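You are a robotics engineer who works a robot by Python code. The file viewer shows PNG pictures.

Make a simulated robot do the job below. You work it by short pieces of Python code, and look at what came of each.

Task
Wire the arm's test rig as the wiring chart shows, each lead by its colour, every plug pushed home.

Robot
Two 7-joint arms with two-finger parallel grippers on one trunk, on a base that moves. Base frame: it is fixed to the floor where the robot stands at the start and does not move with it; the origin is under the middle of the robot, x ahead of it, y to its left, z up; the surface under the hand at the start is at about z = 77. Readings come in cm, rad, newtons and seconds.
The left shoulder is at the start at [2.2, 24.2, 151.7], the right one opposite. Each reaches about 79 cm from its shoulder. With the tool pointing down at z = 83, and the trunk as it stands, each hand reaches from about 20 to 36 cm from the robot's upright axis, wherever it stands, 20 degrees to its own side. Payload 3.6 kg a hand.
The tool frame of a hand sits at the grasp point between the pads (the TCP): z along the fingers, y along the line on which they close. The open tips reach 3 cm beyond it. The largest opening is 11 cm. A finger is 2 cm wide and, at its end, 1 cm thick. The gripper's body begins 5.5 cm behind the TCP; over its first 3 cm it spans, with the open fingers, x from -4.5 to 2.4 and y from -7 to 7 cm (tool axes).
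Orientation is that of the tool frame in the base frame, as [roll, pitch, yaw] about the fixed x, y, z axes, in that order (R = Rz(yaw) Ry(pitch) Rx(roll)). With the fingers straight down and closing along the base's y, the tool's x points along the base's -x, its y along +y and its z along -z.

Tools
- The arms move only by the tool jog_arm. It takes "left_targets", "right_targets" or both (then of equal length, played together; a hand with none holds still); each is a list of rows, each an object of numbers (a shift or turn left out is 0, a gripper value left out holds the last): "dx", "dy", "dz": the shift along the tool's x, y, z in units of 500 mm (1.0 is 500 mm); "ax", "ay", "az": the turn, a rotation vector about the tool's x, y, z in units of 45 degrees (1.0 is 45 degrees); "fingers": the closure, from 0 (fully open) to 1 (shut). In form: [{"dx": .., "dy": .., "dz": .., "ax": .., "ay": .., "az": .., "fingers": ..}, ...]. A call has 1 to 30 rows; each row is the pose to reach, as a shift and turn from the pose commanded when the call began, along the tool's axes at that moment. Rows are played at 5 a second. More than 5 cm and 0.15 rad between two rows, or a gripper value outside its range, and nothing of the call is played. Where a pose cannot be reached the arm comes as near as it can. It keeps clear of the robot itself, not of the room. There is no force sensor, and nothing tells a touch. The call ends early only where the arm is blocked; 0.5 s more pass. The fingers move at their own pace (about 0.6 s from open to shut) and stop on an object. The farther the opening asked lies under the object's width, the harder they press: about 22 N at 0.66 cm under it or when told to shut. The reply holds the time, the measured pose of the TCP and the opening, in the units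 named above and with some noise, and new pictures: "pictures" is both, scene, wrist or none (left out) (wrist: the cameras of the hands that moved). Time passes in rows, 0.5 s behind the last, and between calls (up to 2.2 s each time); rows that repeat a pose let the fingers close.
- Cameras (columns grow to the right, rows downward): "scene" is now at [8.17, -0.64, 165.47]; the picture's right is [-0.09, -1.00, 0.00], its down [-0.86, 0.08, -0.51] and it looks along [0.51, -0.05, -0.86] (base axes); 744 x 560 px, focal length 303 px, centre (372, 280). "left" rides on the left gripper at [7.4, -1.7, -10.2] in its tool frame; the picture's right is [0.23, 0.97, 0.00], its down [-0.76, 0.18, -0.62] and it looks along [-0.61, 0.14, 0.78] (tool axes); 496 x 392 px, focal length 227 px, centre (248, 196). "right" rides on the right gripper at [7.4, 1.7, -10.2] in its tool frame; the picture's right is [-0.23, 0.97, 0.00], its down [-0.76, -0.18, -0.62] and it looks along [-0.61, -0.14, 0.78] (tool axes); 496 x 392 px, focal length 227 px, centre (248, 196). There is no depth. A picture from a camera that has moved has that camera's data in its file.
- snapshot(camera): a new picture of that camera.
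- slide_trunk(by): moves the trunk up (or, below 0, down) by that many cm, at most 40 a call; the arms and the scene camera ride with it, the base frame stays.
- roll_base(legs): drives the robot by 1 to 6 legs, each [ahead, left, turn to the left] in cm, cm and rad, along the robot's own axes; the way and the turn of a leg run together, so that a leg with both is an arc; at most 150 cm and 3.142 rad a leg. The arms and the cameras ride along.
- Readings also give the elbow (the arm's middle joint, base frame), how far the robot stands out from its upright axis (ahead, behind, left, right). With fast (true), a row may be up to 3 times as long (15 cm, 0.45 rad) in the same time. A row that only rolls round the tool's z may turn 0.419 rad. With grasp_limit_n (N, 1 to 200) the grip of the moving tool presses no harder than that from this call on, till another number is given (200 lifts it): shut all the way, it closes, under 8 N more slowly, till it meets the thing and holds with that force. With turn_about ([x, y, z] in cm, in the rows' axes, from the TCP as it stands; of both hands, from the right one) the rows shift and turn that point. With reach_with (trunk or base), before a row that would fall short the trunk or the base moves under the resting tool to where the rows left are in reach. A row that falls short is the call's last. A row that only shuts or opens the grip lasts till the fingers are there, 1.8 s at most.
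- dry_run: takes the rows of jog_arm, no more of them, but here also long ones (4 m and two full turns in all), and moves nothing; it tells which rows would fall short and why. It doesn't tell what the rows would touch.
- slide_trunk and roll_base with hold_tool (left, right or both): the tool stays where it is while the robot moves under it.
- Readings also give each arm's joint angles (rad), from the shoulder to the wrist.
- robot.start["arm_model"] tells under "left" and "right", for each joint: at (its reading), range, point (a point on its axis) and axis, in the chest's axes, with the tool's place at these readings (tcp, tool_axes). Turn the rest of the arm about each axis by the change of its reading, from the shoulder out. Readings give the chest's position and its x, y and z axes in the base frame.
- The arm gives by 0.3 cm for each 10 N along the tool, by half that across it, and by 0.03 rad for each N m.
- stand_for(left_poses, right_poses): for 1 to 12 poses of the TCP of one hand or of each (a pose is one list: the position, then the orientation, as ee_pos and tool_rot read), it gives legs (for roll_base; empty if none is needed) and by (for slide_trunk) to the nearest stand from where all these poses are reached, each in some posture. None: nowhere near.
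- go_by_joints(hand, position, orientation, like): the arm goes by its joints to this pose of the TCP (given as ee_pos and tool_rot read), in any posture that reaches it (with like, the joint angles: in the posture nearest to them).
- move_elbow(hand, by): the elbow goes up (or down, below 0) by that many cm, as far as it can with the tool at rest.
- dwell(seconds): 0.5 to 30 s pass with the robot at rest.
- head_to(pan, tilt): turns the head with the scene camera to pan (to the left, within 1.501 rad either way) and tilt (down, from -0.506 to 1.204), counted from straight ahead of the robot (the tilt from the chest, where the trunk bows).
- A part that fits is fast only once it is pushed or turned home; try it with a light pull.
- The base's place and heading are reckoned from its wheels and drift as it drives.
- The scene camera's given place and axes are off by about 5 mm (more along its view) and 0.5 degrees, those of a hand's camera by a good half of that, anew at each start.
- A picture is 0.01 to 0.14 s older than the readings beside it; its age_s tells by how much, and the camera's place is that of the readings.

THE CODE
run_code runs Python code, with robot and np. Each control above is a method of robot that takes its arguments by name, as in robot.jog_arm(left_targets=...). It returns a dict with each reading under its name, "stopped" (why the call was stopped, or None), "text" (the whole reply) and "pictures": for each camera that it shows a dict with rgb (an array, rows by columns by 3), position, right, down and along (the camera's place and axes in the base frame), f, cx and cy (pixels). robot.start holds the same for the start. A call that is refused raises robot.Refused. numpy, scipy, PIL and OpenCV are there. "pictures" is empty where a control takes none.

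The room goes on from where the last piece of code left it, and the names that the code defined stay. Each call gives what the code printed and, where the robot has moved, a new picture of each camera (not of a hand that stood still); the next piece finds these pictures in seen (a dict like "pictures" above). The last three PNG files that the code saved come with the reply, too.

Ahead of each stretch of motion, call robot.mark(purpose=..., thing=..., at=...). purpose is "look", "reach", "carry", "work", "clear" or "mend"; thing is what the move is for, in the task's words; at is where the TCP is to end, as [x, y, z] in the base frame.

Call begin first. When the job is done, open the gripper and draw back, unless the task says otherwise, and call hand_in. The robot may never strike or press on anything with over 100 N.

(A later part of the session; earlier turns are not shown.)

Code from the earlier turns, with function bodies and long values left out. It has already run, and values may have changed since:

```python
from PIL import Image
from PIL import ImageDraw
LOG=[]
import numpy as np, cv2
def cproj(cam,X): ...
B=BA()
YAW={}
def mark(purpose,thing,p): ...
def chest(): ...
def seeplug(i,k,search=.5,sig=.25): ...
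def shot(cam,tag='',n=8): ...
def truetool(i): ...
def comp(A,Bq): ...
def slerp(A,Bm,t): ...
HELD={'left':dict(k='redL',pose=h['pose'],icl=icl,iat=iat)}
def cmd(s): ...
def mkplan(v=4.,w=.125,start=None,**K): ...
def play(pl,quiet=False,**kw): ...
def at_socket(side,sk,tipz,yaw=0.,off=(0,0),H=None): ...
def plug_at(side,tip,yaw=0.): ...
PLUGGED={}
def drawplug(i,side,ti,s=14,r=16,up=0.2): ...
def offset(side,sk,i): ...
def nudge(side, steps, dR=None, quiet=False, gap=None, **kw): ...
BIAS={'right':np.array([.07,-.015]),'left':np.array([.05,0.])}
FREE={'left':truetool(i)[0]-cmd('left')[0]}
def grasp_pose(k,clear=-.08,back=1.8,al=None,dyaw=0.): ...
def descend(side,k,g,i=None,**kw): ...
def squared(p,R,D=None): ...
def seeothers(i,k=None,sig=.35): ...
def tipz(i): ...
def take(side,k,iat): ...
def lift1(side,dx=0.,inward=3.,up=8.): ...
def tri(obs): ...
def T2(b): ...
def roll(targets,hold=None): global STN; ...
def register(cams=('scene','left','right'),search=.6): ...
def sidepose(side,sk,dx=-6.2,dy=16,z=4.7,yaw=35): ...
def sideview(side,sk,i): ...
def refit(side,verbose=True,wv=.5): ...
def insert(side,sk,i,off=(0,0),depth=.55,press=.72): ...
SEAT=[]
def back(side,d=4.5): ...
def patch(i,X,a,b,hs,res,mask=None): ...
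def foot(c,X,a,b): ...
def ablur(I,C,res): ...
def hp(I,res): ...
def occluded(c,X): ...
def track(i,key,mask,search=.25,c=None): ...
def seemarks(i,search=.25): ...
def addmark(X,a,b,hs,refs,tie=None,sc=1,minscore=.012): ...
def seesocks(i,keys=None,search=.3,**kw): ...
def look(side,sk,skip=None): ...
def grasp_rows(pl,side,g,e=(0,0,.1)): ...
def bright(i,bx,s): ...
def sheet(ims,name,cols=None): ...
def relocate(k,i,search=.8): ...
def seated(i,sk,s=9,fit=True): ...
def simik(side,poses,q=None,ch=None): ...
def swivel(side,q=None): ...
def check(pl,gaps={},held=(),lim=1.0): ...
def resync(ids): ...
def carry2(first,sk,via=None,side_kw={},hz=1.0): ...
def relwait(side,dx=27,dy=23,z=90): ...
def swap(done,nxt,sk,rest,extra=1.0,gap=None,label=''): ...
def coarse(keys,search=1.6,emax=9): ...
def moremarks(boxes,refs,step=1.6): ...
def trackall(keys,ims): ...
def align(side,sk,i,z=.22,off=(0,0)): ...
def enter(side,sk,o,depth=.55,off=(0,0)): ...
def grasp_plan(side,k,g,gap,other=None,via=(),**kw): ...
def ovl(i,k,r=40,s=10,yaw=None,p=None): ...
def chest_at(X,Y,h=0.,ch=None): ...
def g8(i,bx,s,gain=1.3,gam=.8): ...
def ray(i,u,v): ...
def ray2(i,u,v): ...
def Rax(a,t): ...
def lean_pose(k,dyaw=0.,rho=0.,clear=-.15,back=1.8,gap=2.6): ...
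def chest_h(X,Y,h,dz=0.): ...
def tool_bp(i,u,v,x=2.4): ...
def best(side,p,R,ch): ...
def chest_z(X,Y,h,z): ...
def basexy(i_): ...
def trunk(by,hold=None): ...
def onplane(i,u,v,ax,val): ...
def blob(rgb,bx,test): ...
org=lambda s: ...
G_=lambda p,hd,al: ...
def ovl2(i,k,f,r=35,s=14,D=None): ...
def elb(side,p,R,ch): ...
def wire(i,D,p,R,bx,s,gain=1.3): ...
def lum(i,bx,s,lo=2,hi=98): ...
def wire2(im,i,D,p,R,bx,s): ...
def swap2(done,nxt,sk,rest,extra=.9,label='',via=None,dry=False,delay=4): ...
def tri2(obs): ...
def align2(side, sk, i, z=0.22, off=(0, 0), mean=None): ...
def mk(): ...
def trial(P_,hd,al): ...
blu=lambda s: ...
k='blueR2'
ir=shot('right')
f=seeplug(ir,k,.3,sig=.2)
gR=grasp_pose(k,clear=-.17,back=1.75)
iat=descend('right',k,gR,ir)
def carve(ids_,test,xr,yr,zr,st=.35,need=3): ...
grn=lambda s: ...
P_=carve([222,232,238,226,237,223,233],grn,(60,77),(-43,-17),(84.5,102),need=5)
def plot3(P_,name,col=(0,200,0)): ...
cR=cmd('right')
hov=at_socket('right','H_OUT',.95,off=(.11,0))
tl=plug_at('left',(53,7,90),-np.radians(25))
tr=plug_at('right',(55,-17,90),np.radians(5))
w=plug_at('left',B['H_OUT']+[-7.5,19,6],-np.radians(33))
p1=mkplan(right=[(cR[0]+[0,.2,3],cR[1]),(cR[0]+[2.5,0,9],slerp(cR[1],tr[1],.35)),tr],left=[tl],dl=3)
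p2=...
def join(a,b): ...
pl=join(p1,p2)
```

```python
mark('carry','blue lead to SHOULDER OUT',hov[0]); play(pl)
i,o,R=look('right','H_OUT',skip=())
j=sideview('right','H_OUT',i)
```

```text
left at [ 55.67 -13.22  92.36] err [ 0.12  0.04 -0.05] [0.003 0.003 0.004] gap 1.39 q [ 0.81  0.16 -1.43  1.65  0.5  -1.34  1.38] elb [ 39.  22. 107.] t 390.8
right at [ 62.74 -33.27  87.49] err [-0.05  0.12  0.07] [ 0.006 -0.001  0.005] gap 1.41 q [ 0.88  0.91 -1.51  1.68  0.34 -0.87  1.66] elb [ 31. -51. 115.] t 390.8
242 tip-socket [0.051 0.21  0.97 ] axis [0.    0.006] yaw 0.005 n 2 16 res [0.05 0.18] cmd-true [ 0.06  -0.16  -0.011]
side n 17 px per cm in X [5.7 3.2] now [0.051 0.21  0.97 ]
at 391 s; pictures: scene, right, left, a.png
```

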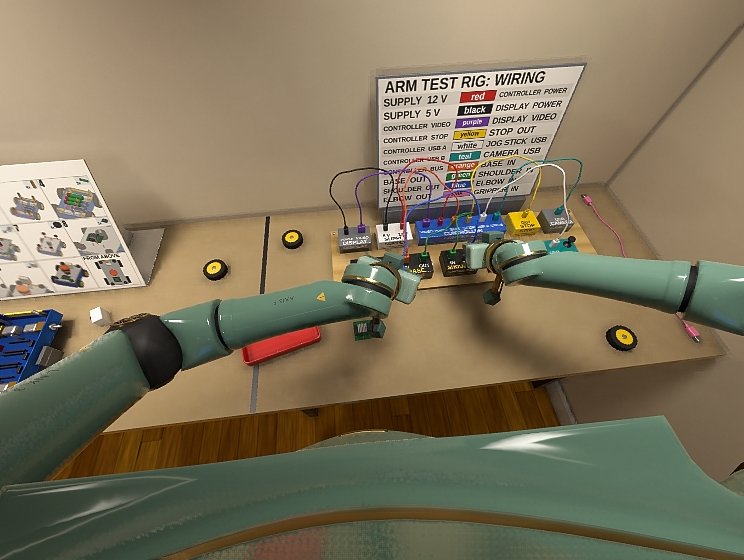

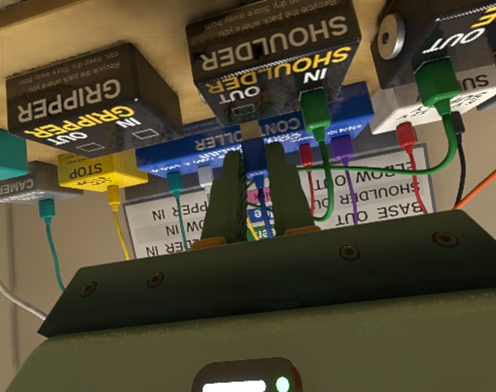

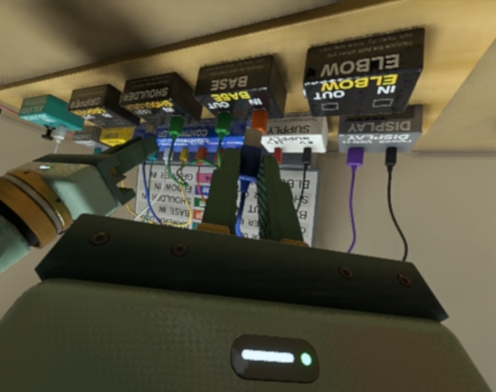

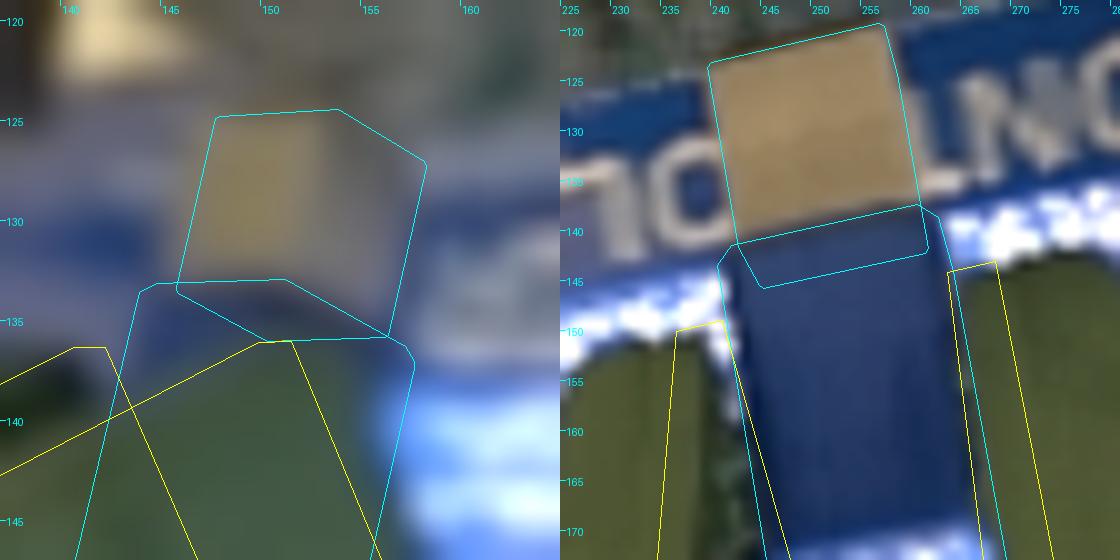

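```python
mark('work','blue lead into SHOULDER OUT',at_socket('right','H_OUT',-1.28)[0])
def plugin(side,sk,i,tx,mean=None):
    off=np.array([tx,0])-BIAS[side]
    i=align2(side,sk,i,off=off,mean=mean); o=offset(side,sk,i)[0]
    if np.abs(o[:2]-[tx,0]).max()>.125:
        d=np.r_[([tx,0]-o[:2])*.7,-.06]; nudge(side,[d,d],quiet=True); i,o,R=look(side,sk)
    if np.abs(o[:2]-[tx,0]).max()>.125: print('not centred'); return i,o,False
    return insert(side,sk,i,off=off+(o[:2]-[tx,0])*.35)
i,o,ok=plugin('right','H_OUT',i,.11,mean=(.06,-.11))
```

```text
244 tip-socket [0.138 0.025 0.261] axis [-0.001  0.006] yaw 0.005 n 2 14 res [0.05 0.1 ] cmd-true [ 0.038 -0.15  -0.053]
245 tip-socket [ 0.121 -0.012 -0.342] axis [0.002 0.006] yaw 0.004 n 2 13 res [0.04 0.17] cmd-true [ 0.12  -0.117 -0.254]
246 tip-socket [ 0.125 -0.004 -1.198] axis [0.007 0.005] yaw 0.006 n 2 12 res [0.04 0.12] cmd-true [ 0.251 -0.123 -0.814]
247 tip-socket [ 0.147 -0.021 -1.217] axis [-0.003  0.004] yaw 0.005 n 2 11 res [0.11 0.16] cmd-true [-0.053 -0.102  0.087]
HOME
at 394 s; pictures: scene, right, a.png
```

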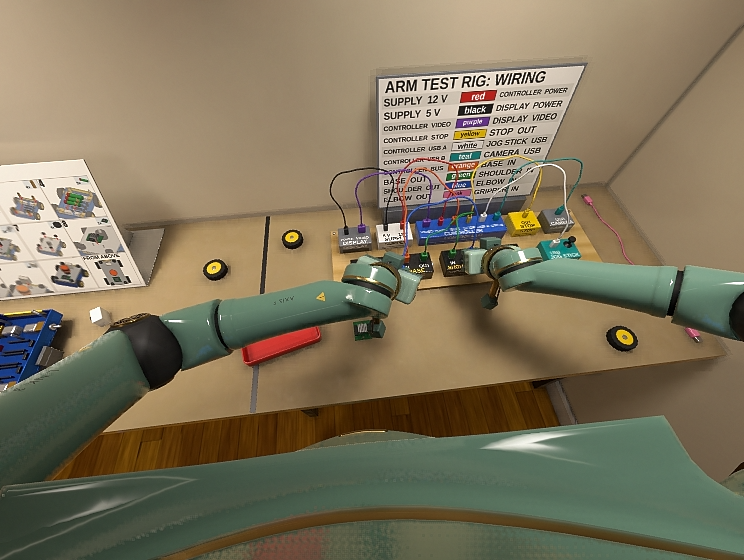

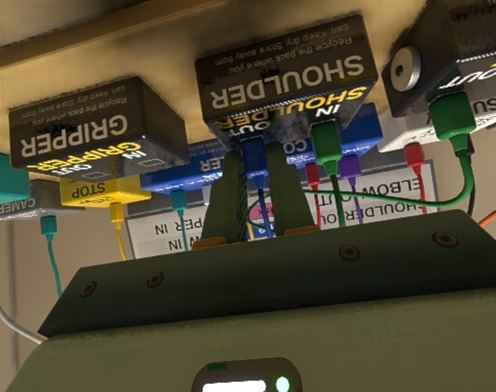

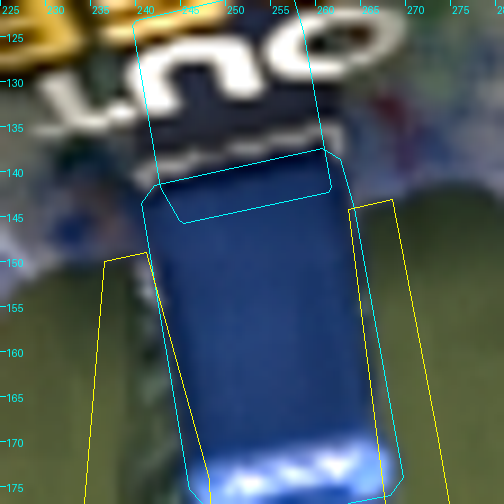

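```python
rest=plug_at('right',B['E_IN']+[-9,-18.5,6],np.radians(33))
i=swap2('right','left','E_IN',rest,label='blue lead to ELBOW IN',delay=2)
j=sideview('left','E_IN',i); sheet([seated(j,s_) for s_ in('H_OUT','H_IN','B_OUT','B_IN')],'b.png',4)
```

```text
left clear {('plug', 'boxE'): (0.87, 9)} span 0.1-2.1
  right clear {('fing', 'boxH'): (1.2, 0), ('fing', 'plugH_OUT'): (0.3, 0)} span 0.1-2.1
  hands apart 11.3
10 rows: every row is in reach
   left elbow end [ 37.  20. 105.] Y range 20.0 22.0 zmin 105.0 margin 0.47 phi 0.86
   right elbow end [ 29. -54. 120.] Y range -55.0 -50.0 zmin 115.0 margin 0.47 phi 1.73
gap 2.3
left at [62.93 -6.19 86.94] err [-0.03 -0.14 -0.37] [0.001 0.    0.002] gap 1.39 q [ 0.72  0.06 -1.28  1.31  0.31 -1.46  1.76] elb [ 37.  20. 105.] t 397.4
right at [ 53.96 -25.67  92.87] err [-0.18  0.04  0.41] [ 0.006 -0.002  0.001] gap 2.3 q [ 1.03  1.1  -1.7   2.05  0.38 -0.62  1.2 ] elb [ 29. -54. 120.] t 397.4
248 tip-socket [ 0.162 -0.086  0.609] axis [0.    0.001] yaw 0.002 n 2 11 res [0.07 0.32] cmd-true [-0.015  0.1    0.291]
side n 6 px per cm in X [-5.4  3.2] now [ 0.163 -0.086  0.608]
at 397 s; pictures: scene, right, left, a.png, b.png
```

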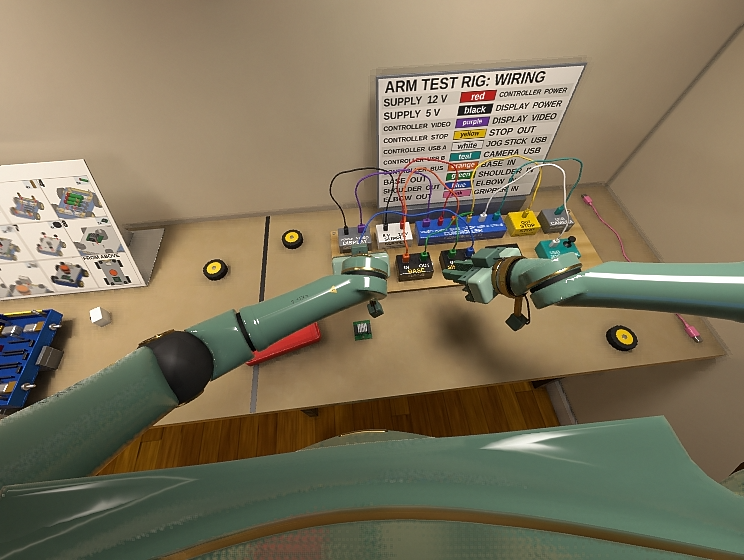

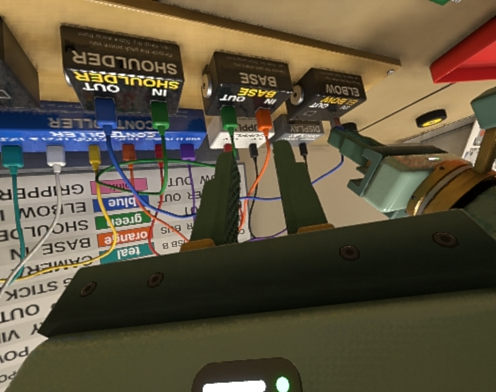

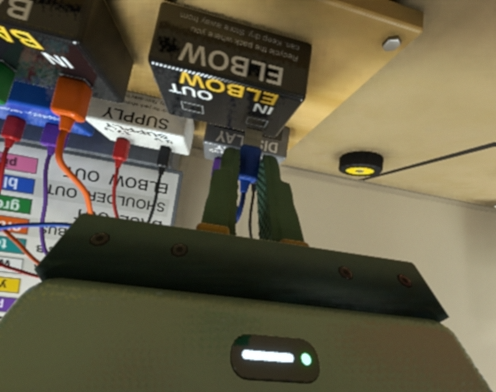

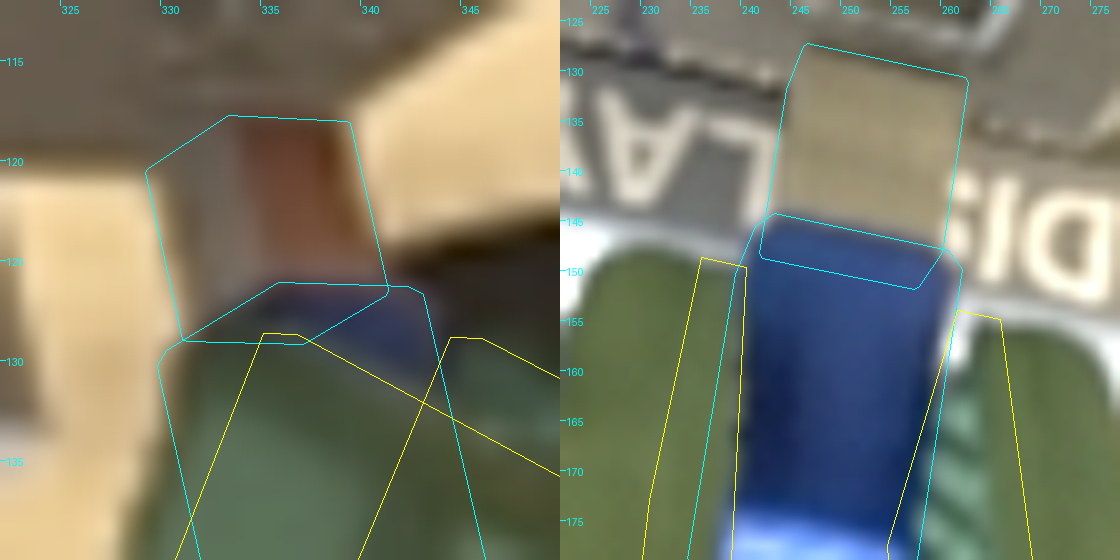

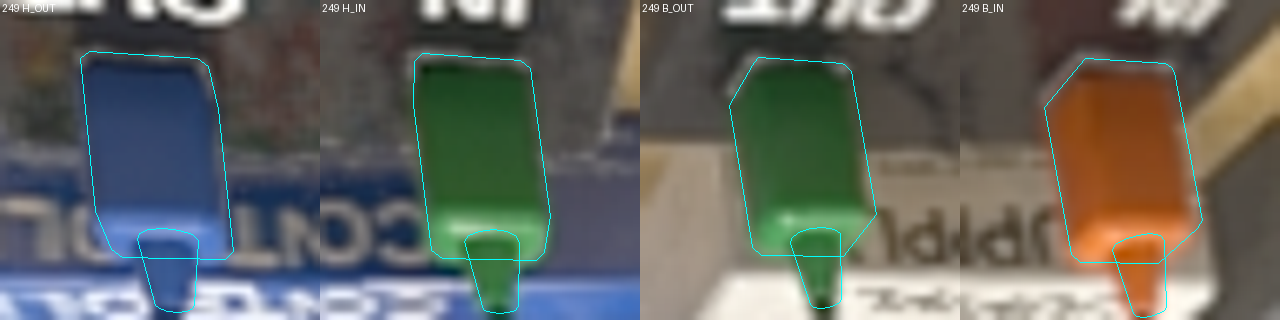

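```python
mark('work','blue lead into ELBOW IN',at_socket('left','E_IN',-1.28)[0])
i,o,ok=plugin('left','E_IN',i,.10)
```

```text
250 tip-socket [0.195 0.11  0.232] axis [-0.001  0.003] yaw 0.002 n 1 9 res [0.08 0.26] cmd-true [-0.109  0.001  0.277]
251 tip-socket [ 0.081 -0.022 -0.318] axis [-0.002  0.002] yaw 0.002 n 1 9 res [0.1  0.24] cmd-true [0.007 0.055 0.043]
252 tip-socket [ 0.048 -0.023 -1.2  ] axis [0.011 0.001] yaw 0.001 n 1 5 res [0.08 0.19] cmd-true [ 0.183  0.046 -0.465]
253 tip-socket [ 0.027 -0.006 -1.158] axis [-0.002 -0.001] yaw -0.0 n 1 5 res [0.08 0.24] cmd-true [-0.169  0.019  0.348]
NOT HOME
at 401 s; pictures: scene, left, a.png
```

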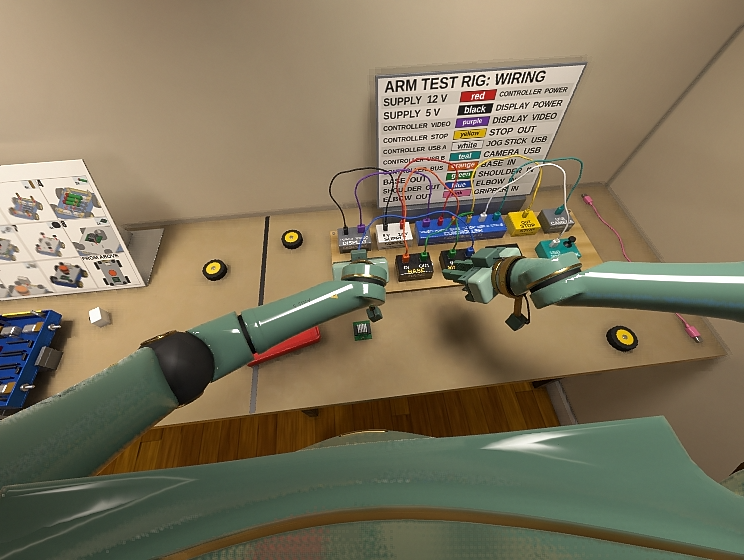

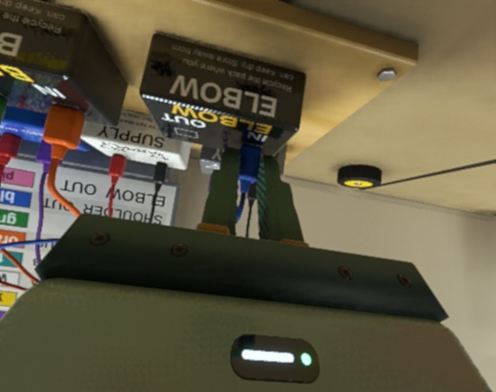

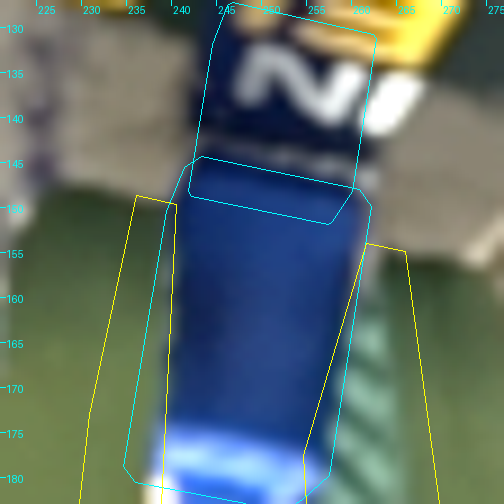

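```python
def prof(i,u0=247,u1=258,v0=128,v1=160,sl=0.2):
    g=B.cam(i)['rgb'].astype(np.float32)@np.array([.299,.587,.114],np.float32); vs=np.arange(v0,v1,.25); us=np.arange(u0,u1,.5)
    U,V=np.meshgrid(us,vs); V=V+(U-252)*sl
    return vs,cv2.remap(g,(U-.5).astype(np.float32),(V-.5).astype(np.float32),cv2.INTER_CUBIC).mean(1)
def patchshift(a,b_,bx):
    A=B.cam(a)['rgb'].astype(np.float32).mean(2); C=B.cam(b_)['rgb'].astype(np.float32).mean(2); T=A[bx[1]:bx[3],bx[0]:bx[2]]
    W=np.array([[1,0,bx[0]],[0,1,bx[1]]],np.float32)
    cc,W=cv2.findTransformECC(T,C,W,cv2.MOTION_TRANSLATION,(3,100,1e-5),None,1); return (W[:,2]-bx[:2]).round(2),round(cc,3)
for a,b_,bx,bp in((252,253,(246,131,268,146),(238,168,260,184)),(197,198,(246,125,270,141),(238,163,260,179)),(212,213,(246,130,275,146),(238,168,260,184))):
    print(a,b_,'label',patchshift(a,b_,bx),'plug',patchshift(a,b_,bp))
j=shot('right'); seesocks(j); B.solve(it=3,cov=False,verbose=False); PLUGGED['E_IN']='blue'
sheet([g8(252,(228,120,276,165),12,2.),g8(253,(228,120,276,165),12,2.),g8(j,(318,105,354,139),16,1.8)],'a.png',3)
```

```text
252 253 label (array([-0.26, -0.85]), 0.993) plug (array([ 0.02, -0.03]), 0.999)
197 198 label (array([-0.06, -0.39]), 0.991) plug (array([-0.06,  0.22]), 0.987)
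212 213 label (array([-0.05, -0.29]), 0.975) plug (array([0.17, 0.14]), 0.98)
at 401 s; pictures: a.png
```

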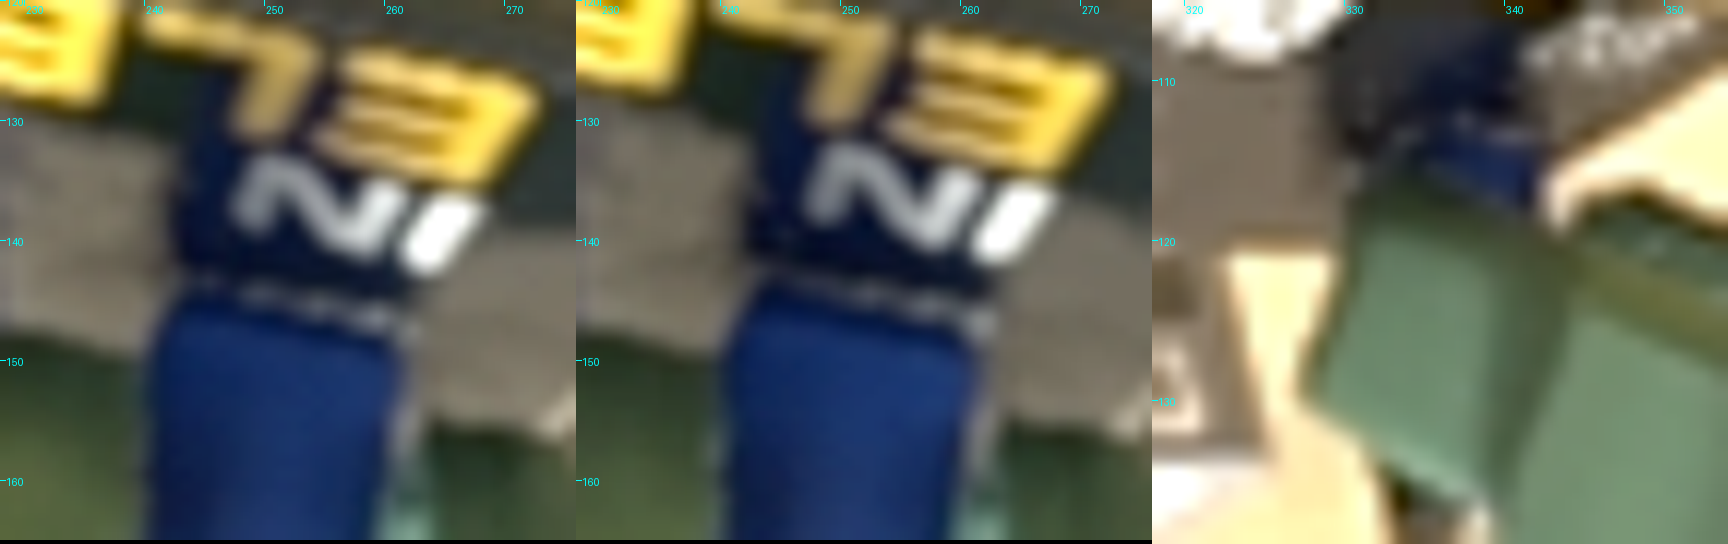

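```python
d=np.array([.06,0,.14]); nudge('left',[d,d],quiet=True); i,o,R=look('left','E_IN')
print('label',patchshift(253,i,(246,131,268,146)),'plug',patchshift(253,i,(238,168,260,184)))
```

```text
255 tip-socket [ 0.033  0.032 -1.04 ] axis [-0.006  0.001] yaw 0.001 n 1 7 res [0.1  0.18] cmd-true [-0.134 -0.013  0.361]
label (array([-0.25, -2.15]), 0.991) plug (array([-0.02, -0.01]), 0.999)
at 402 s; pictures: scene
```

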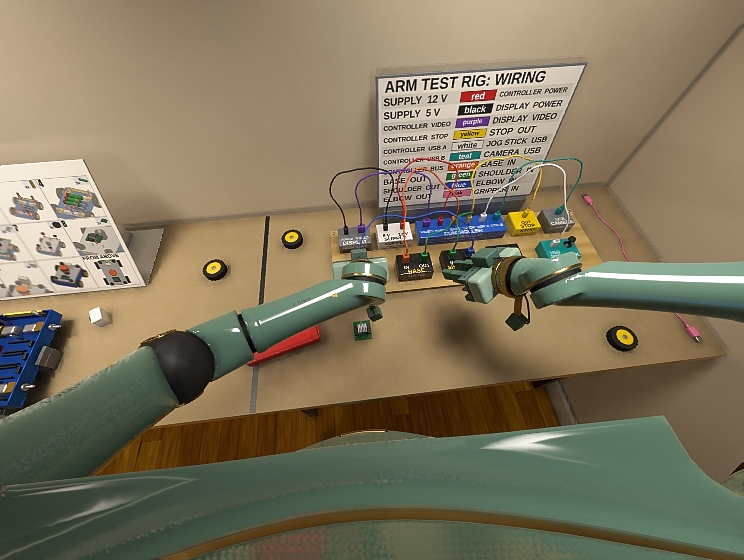

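```python
PLUGGED.pop('E_IN',None)
mark('mend','blue lead into ELBOW IN',at_socket('left','E_IN',-1.28)[0])
n0=len(LOG)
nudge('left',[[.05,0,.35],[.08,0,.7],[.1,0,1.05],[.12,0,1.32]],quiet=True); i,o,R=look('left','E_IN')
print(SEAT)
```

```text
256 tip-socket [0.112 0.058 0.561] axis [0.    0.001] yaw 0.001 n 1 10 res [0.11 0.23] cmd-true [-0.064 -0.038  0.092]
[('right', 'S_5', array([ 0.06 , -0.009, -0.892])), ('left', 'D_POW', array([ 0.091,  0.015, -0.9  ])), ('right', 'C_VID', array([ 0.065, -0.048, -0.855])), ('left', 'D_VID', array([ 0.174, -0.028, -0.815])), ('right', 'STOP', array([ 0.077,  0.003, -1.335])), ('left', 'C_STOP', array([ 0.15 ,  0.013, -1.337])), ('right', 'CAM', array([ 0.132,  0.003, -0.909])), ('left', 'C_UB', array([ 0.195,  0.006, -0.915])), ('left', 'C_UA', array([ 0.128, -0.022, -0.827])), ('right', 'JOG', array([ 0.105,  0.015, -0.843])), ('right', 'C_BUS', array([ 0.138,  0.025, -1.273])), ('left', 'B_IN', array([ 0.101, -0.013, -1.217])), ('left', 'B_OUT', array([ 0.096, -0.007, -1.244])), ('right', 'H_IN', array([ 0.12 ,  0.011, -1.225])), ('right', 'H_OUT', array([ 0.147, -0.021, -1.217]))]
at 403 s; pictures: scene, left
```

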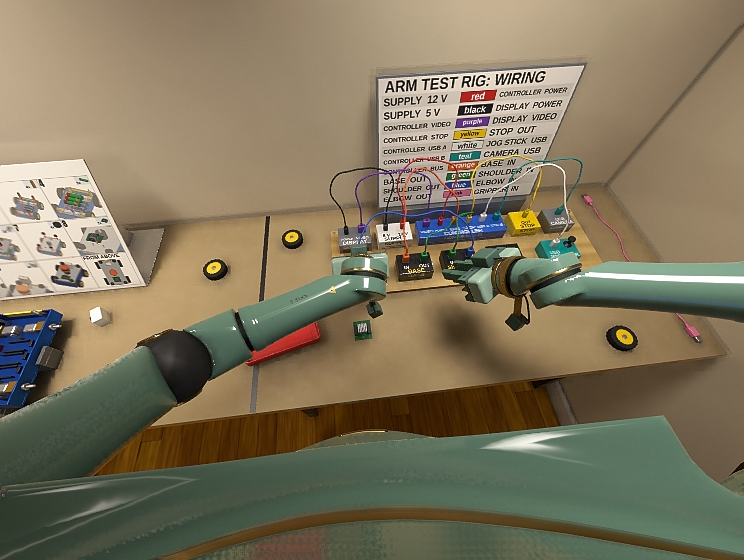

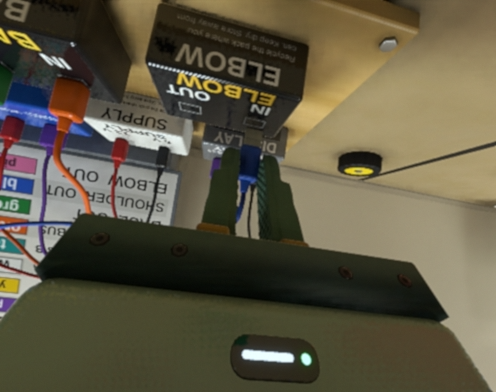

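```python
mark('mend','blue lead into ELBOW IN',at_socket('left','E_IN',-1.28)[0])
side,sk='left','E_IN'
d=np.r_[.07-o[0],-o[1]*.6,.22-o[2]]; nudge(side,[d*[1,1,.6],d],quiet=True); i,o,R=look(side,sk)
assert np.abs(o[:2]-[.07,0]).max()<.125
FREE[side]=truetool(i)[0]-cmd(side)[0]
i,o,R=enter(side,sk,o,.9,np.array([.07,0])-BIAS[side]+(o[:2]-[.07,0])*.35)
TR=[(i,o[2],(cmd(side)[0]-truetool(i)[0])[2])]
```

```text
257 tip-socket [0.079 0.064 0.145] axis [-0.     0.002] yaw 0.002 n 1 10 res [0.06 0.28] cmd-true [-0.07  -0.078  0.166]
258 tip-socket [ 0.083 -0.014 -0.608] axis [0.004 0.   ] yaw -0.001 n 1 7 res [0.07 0.19] cmd-true [ 0.065 -0.054 -0.116]
at 405 s; pictures: scene, left
```

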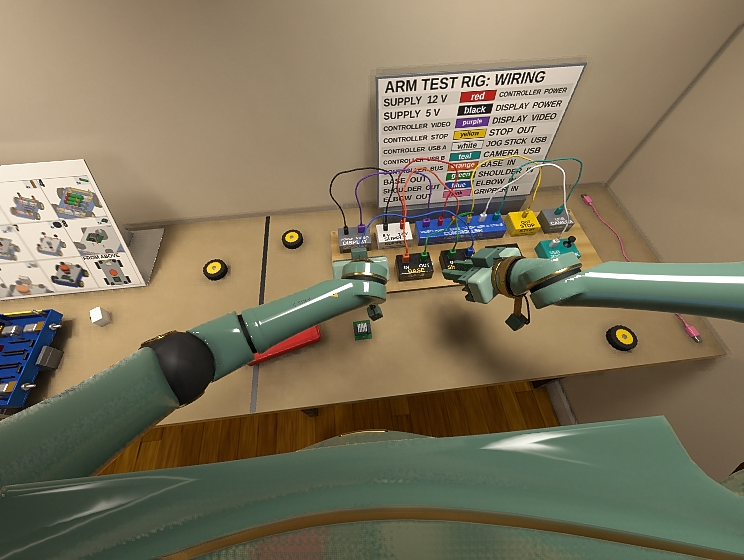

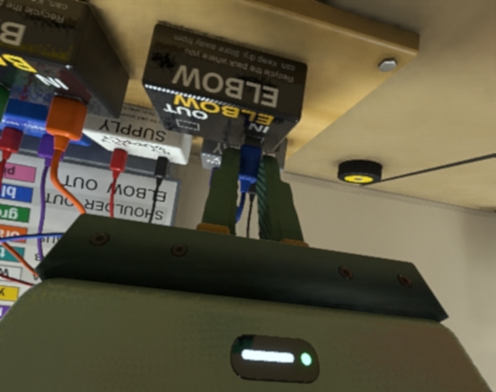

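```python
for dz,dx in((.4,.02),(.3,.04),(.3,.08),(.3,.08)):
    nudge(side,[[dx,0,-dz]],quiet=True); i,o,R=look(side,sk); TR.append((i,o[2],(cmd(side)[0]-truetool(i)[0])[2]))
    try: print('   vs 252: label',patchshift(252,i,(246,131,268,146)),'plug',patchshift(252,i,(238,168,260,184)))
    except Exception as e: print('   -')
```

```text
259 tip-socket [ 0.063 -0.02  -0.787] axis [0.007 0.002] yaw 0.0 n 1 6 res [0.14 0.4 ] cmd-true [ 0.117 -0.037 -0.33 ]
   vs 252: label (array([-1.27,  3.84]), 0.524) plug (array([ 0.01, -0.03]), 0.999)
260 tip-socket [ 0.033 -0.013 -1.192] axis [0.006 0.001] yaw 0.001 n 1 5 res [0.11 0.2 ] cmd-true [ 0.185 -0.047 -0.227]
   vs 252: label (array([-0.14, -0.32]), 0.992) plug (array([-0.  , -0.01]), 1.0)
261 tip-socket [ 0.065 -0.019 -1.217] axis [0.01  0.003] yaw 0.002 n 1 5 res [0.11 0.13] cmd-true [ 0.245 -0.031 -0.494]
   vs 252: label (array([-0.07,  0.08]), 0.999) plug (array([-0.01, -0.03]), 1.0)
262 tip-socket [ 0.091 -0.029 -1.228] axis [0.018 0.003] yaw 0.002 n 1 5 res [0.07 0.1 ] cmd-true [ 0.338 -0.015 -0.764]
   vs 252: label (array([0.11, 0.45]), 0.986) plug (array([-0.09,  0.25]), 0.992)
at 406 s; pictures: scene, left
```

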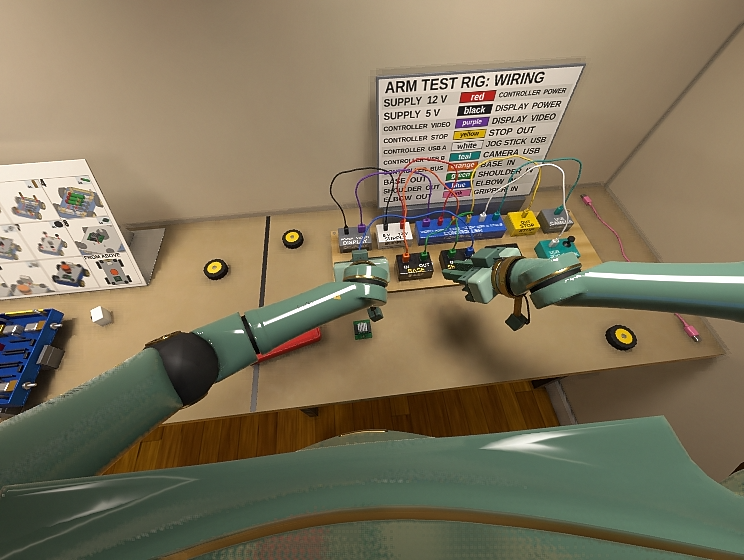

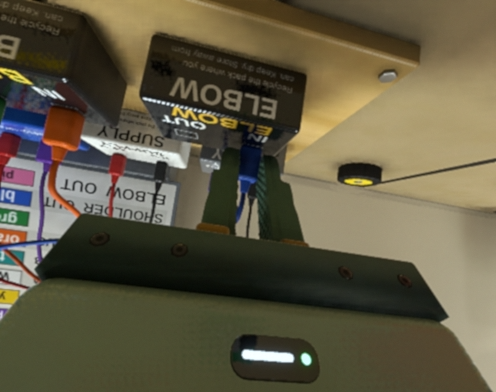

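```python
n=truetool(i)[0]-cmd(side)[0]; n=n+[-.06,-.03,.2]; n[1]=0
nudge(side,[n*.6,n],quiet=True); i,o,R=look(side,sk); print('   label',patchshift(252,i,(246,131,268,146)),'plug',patchshift(252,i,(238,168,260,184))); i0=i; z0=o[2]
for dz in(.14,.12):
    nudge(side,[[-.02,0,dz]],quiet=True); i,o,R=look(side,sk); s_=patchshift(252,i,(246,131,268,146)); print('   label',s_,'plug',patchshift(252,i,(238,168,260,184)))
    if s_[0][1]<-1.3: break
```

```text
263 tip-socket [ 0.108 -0.031 -1.232] axis [0.006 0.004] yaw 0.003 n 1 5 res [0.07 0.17] cmd-true [-0.136 -0.006  0.178]
   label (array([0.29, 0.04]), 0.998) plug (array([-0.06,  0.35]), 0.992)
264 tip-socket [ 0.094 -0.03  -1.223] axis [0.005 0.003] yaw 0.003 n 1 5 res [0.08 0.12] cmd-true [-0.144 -0.007  0.309]
   label (array([ 0.28, -0.08]), 0.998) plug (array([-0.08,  0.33]), 0.991)
265 tip-socket [ 0.09  -0.028 -1.215] axis [0.004 0.003] yaw 0.002 n 1 5 res [0.11 0.19] cmd-true [-0.167 -0.013  0.417]
   label (array([ 0.24, -0.32]), 0.992) plug (array([-0.09,  0.33]), 0.992)
at 408 s; pictures: scene, right
```

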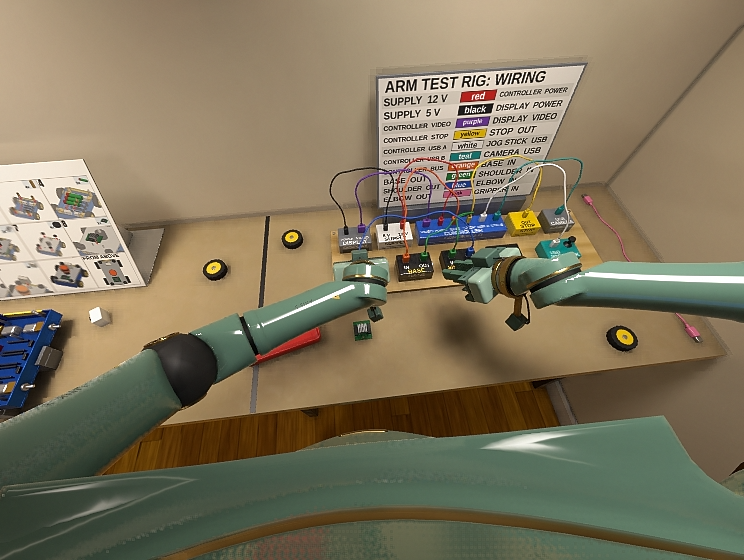

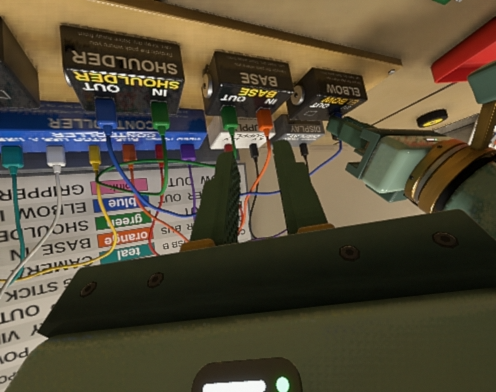

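```python
for dz in(.12,.12):
    nudge(side,[[-.02,0,dz]],quiet=True); i,o,R=look(side,sk)
    try: s_=patchshift(252,i,(246,131,268,146))
    except Exception: s_=([0,-9],0)
    print('   label',s_,'plug',patchshift(252,i,(238,168,260,184)))
    if o[2]>-1.16: break
```

```text
266 tip-socket [ 0.101 -0.025 -1.208] axis [-0.     0.003] yaw 0.001 n 1 5 res [0.13 0.25] cmd-true [-0.219 -0.02   0.522]
   label (array([ 0.22, -0.59]), 0.987) plug (array([-0.1 ,  0.33]), 0.991)
267 tip-socket [ 0.086 -0.017 -1.131] axis [-0.002  0.003] yaw 0.002 n 1 7 res [0.11 0.17] cmd-true [-0.23  -0.025  0.562]
   label (array([ 0.3 , -1.71]), 0.986) plug (array([-0.1 ,  0.34]), 0.991)
at 409 s; pictures: scene
```

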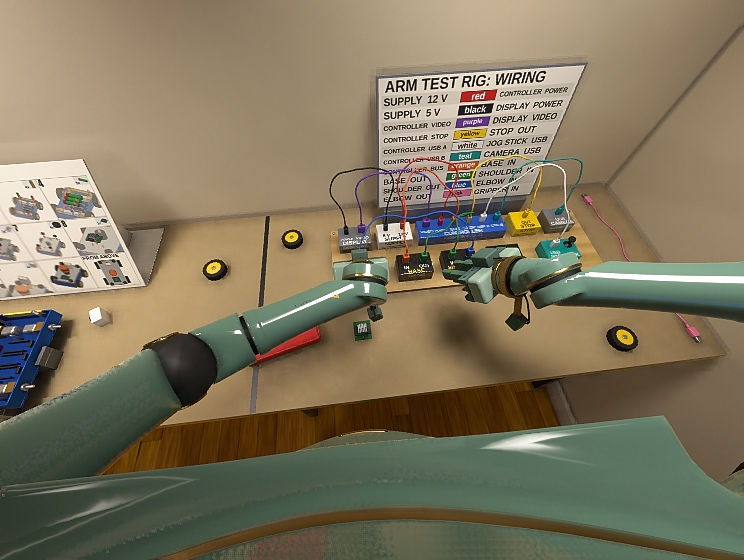

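```python
for d in([0,0,.14],[.03,0,.3],[.05,0,.35],[.05,0,.3]):
    nudge(side,[d],quiet=True); i,o,R=look(side,sk)
    if o[2]>.1: break
```

```text
268 tip-socket [ 0.101 -0.016 -1.049] axis [-0.001  0.003] yaw 0.001 n 1 6 res [0.11 0.16] cmd-true [-0.241 -0.033  0.622]
269 tip-socket [ 0.121 -0.021 -0.519] axis [0.003 0.003] yaw 0.002 n 1 6 res [0.02 0.1 ] cmd-true [-0.212 -0.027  0.4  ]
270 tip-socket [-0.094 -0.039 -0.062] axis [0.    0.002] yaw 0.0 n 1 7 res [0.07 0.14] cmd-true [ 0.036 -0.014  0.286]
271 tip-socket [-0.01   0.015  0.283] axis [-0. -0.] yaw 0.001 n 1 10 res [0.06 0.26] cmd-true [ 0.003 -0.077  0.241]
at 411 s; pictures: scene, left
```

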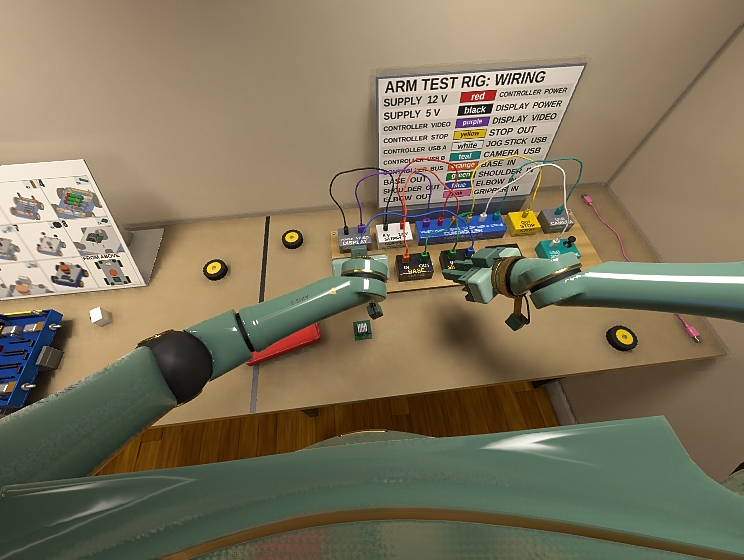

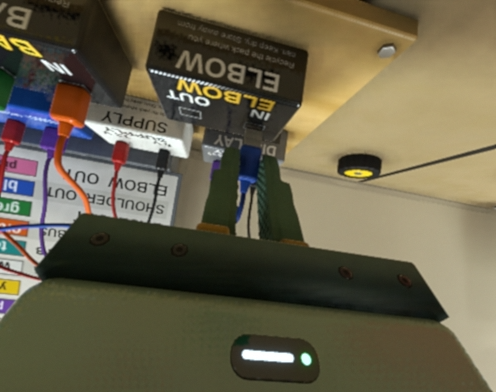

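```python
def force(i,free=(-.02,.22)):
    d=cmd(side)[0]-truetool(i)[0]; dx,dz=d[0]-free[0],d[2]-free[1]; return np.round([50*dx+16.7*dz,16.7*dx+50*dz],1)
d=np.array([.10,-.02,-.1]); nudge(side,[d,d],quiet=True); i,o,R=look(side,sk); print(force(i))
assert abs(o[0]-.1)<.1 and abs(o[1]+.02)<.1
e=np.array([(.11-o[0])*.6,(-.02-o[1])*.6,0])
nudge(side,[e+[0,0,-.25],e+[.02,0,-.5],e+[.04,0,-.75],e+[.05,0,-.95]],quiet=True); i,o,R=look(side,sk); print(force(i))
```

```text
272 tip-socket [0.148 0.027 0.196] axis [-0.001  0.002] yaw 0.002 n 1 9 res [0.07 0.31] cmd-true [-0.054 -0.097  0.228]
[-1.6 -0.2]
273 tip-socket [ 0.067 -0.025 -0.551] axis [0.004 0.005] yaw 0.003 n 1 7 res [0.08 0.1 ] cmd-true [ 0.074 -0.055  0.035]
[ 1.6 -7.7]
at 413 s; pictures: scene, left
```

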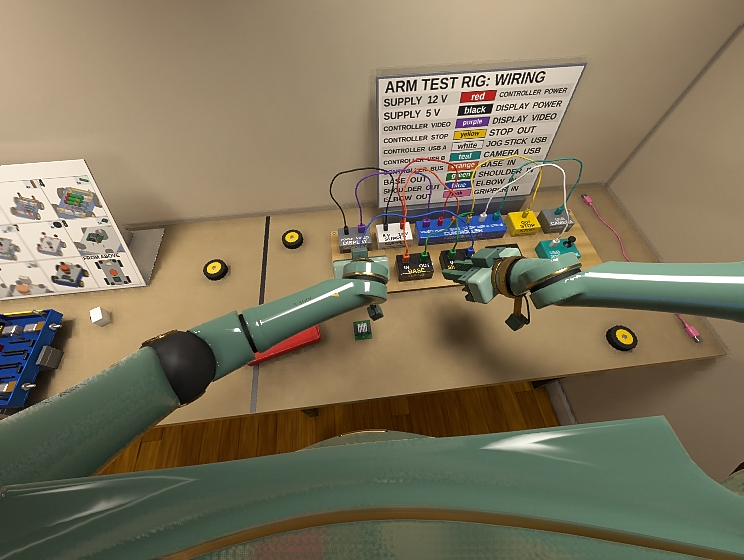

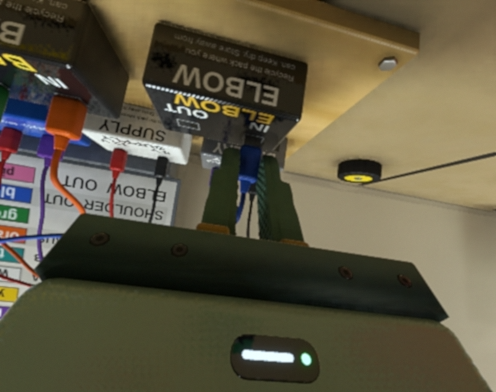

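```python
import inspect
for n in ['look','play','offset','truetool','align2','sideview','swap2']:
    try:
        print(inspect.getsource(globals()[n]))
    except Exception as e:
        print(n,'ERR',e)
for s in SEAT: print(s)
Image.fromarray(B.cam(273)['rgb']).resize((992,784),Image.BICUBIC).save('a.png')
```

```text
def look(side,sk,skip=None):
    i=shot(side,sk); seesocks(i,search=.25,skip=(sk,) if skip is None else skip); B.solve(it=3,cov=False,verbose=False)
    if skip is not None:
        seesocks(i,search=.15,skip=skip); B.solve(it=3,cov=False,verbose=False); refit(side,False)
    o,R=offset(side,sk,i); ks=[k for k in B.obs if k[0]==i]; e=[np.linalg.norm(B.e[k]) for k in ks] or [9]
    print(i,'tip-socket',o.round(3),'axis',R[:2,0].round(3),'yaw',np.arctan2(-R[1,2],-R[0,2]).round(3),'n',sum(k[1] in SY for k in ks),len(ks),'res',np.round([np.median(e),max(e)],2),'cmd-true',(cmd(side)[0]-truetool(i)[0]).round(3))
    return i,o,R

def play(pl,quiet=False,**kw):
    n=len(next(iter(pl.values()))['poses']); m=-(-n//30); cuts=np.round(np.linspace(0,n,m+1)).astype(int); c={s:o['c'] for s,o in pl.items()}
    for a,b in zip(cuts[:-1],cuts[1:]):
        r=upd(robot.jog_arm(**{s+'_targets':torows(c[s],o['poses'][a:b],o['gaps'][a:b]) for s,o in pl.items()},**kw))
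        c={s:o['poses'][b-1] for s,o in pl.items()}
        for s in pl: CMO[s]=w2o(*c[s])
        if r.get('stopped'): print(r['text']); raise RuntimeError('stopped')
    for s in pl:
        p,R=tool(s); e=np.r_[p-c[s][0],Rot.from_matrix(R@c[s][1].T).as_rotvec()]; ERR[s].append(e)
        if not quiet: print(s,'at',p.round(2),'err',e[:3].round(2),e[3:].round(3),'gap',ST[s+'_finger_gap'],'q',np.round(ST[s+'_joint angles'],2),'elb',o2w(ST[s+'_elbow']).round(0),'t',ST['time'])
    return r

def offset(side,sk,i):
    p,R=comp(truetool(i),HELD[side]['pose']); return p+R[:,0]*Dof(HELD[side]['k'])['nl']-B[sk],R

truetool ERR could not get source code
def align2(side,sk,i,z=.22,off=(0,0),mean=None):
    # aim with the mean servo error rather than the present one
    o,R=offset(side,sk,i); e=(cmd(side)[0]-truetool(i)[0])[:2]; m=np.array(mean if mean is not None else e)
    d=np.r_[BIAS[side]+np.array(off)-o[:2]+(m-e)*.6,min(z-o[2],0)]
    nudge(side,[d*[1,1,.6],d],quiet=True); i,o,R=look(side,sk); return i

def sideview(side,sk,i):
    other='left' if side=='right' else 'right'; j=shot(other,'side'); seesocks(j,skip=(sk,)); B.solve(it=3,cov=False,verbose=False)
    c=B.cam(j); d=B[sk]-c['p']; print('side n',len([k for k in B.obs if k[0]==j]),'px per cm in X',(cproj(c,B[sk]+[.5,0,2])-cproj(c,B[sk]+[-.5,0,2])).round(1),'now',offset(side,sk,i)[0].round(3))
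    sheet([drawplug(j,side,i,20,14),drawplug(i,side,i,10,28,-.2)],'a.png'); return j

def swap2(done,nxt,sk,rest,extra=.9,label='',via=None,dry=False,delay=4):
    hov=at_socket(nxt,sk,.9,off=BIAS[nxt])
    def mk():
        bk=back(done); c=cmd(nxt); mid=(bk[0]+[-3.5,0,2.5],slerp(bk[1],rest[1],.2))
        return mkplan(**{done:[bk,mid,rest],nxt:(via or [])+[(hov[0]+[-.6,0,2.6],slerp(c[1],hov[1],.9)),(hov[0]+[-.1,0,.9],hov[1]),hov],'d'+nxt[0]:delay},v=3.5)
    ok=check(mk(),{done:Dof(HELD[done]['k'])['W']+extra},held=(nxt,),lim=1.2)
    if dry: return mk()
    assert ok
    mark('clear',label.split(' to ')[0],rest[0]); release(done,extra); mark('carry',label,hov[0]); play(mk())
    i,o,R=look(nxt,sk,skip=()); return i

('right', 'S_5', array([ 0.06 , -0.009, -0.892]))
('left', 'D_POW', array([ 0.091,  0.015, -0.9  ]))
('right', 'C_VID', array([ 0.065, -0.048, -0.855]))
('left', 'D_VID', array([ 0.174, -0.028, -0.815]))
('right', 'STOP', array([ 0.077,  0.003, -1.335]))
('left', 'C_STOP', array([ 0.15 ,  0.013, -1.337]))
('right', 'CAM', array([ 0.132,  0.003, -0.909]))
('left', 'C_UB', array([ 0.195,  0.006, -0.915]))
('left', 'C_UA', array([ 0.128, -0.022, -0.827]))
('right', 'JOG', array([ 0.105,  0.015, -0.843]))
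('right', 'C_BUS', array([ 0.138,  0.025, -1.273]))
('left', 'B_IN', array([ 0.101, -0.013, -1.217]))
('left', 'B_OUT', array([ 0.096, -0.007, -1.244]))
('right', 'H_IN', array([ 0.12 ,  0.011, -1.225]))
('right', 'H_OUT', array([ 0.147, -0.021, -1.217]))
at 413 s; pictures: a.png
```

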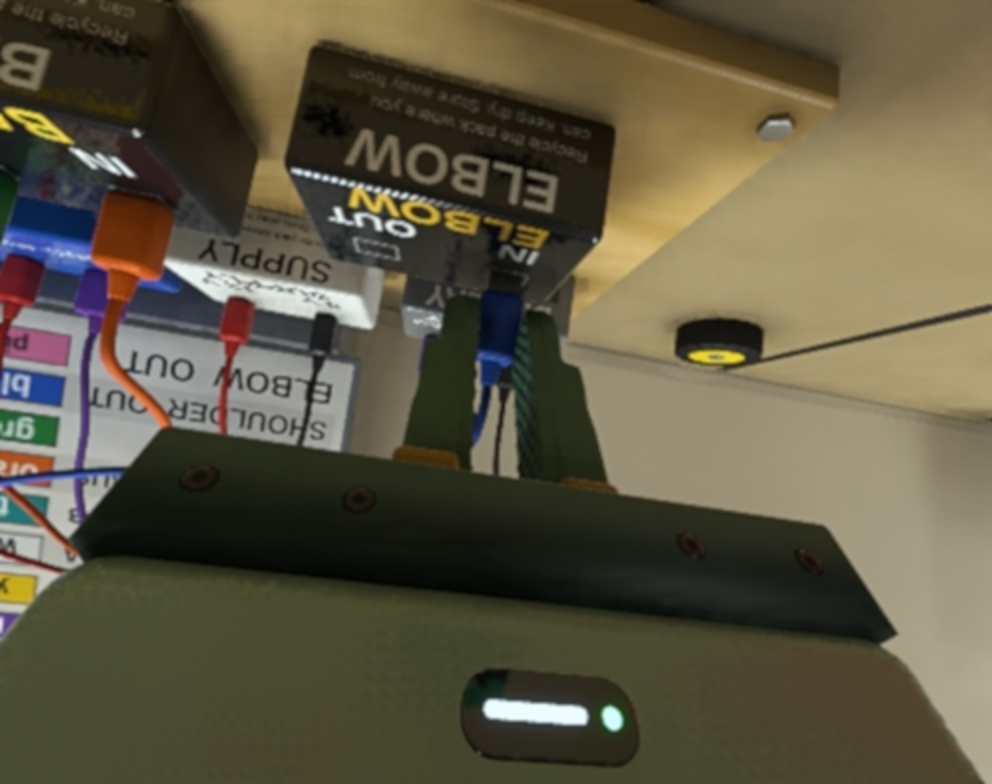

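```python
print(FREE[side], force(i))
d=cmd(side)[0]-truetool(i)[0]-np.array([-.02,-.07,.22])
print(d)
# wanted deflection at the bottom
want=np.array([.19,0,-.6]); go=want-d+np.array([.02,0,-1.22-o[2]]); go[1]=0
print(go)
nudge(side,[go*[min(1,1.3*t),0,t] for t in (.25,.5,.75,1)],quiet=True)
i,o,R=look(side,sk); print(force(i), patchshift(252,i,(246,131,268,146)), patchshift(252,i,(238,168,260,184)))
sheet([drawplug(252,side,252,9,28,-.5),drawplug(i,side,i,9,28,-.5)],'a.png')
```

```text
[ 0.07   0.078 -0.166] [ 1.6 -7.7]
[ 0.094  0.015 -0.185]
[ 0.116  0.    -1.083]
274 tip-socket [ 0.102 -0.029 -1.24 ] axis [0.011 0.004] yaw 0.002 n 1 5 res [0.04 0.09] cmd-true [ 0.187 -0.06  -0.345]
[  0.9 -24.8] (array([0.06, 0.37]), 0.989) (array([-0.09,  0.31]), 0.993)
at 414 s; pictures: scene, left, a.png
```

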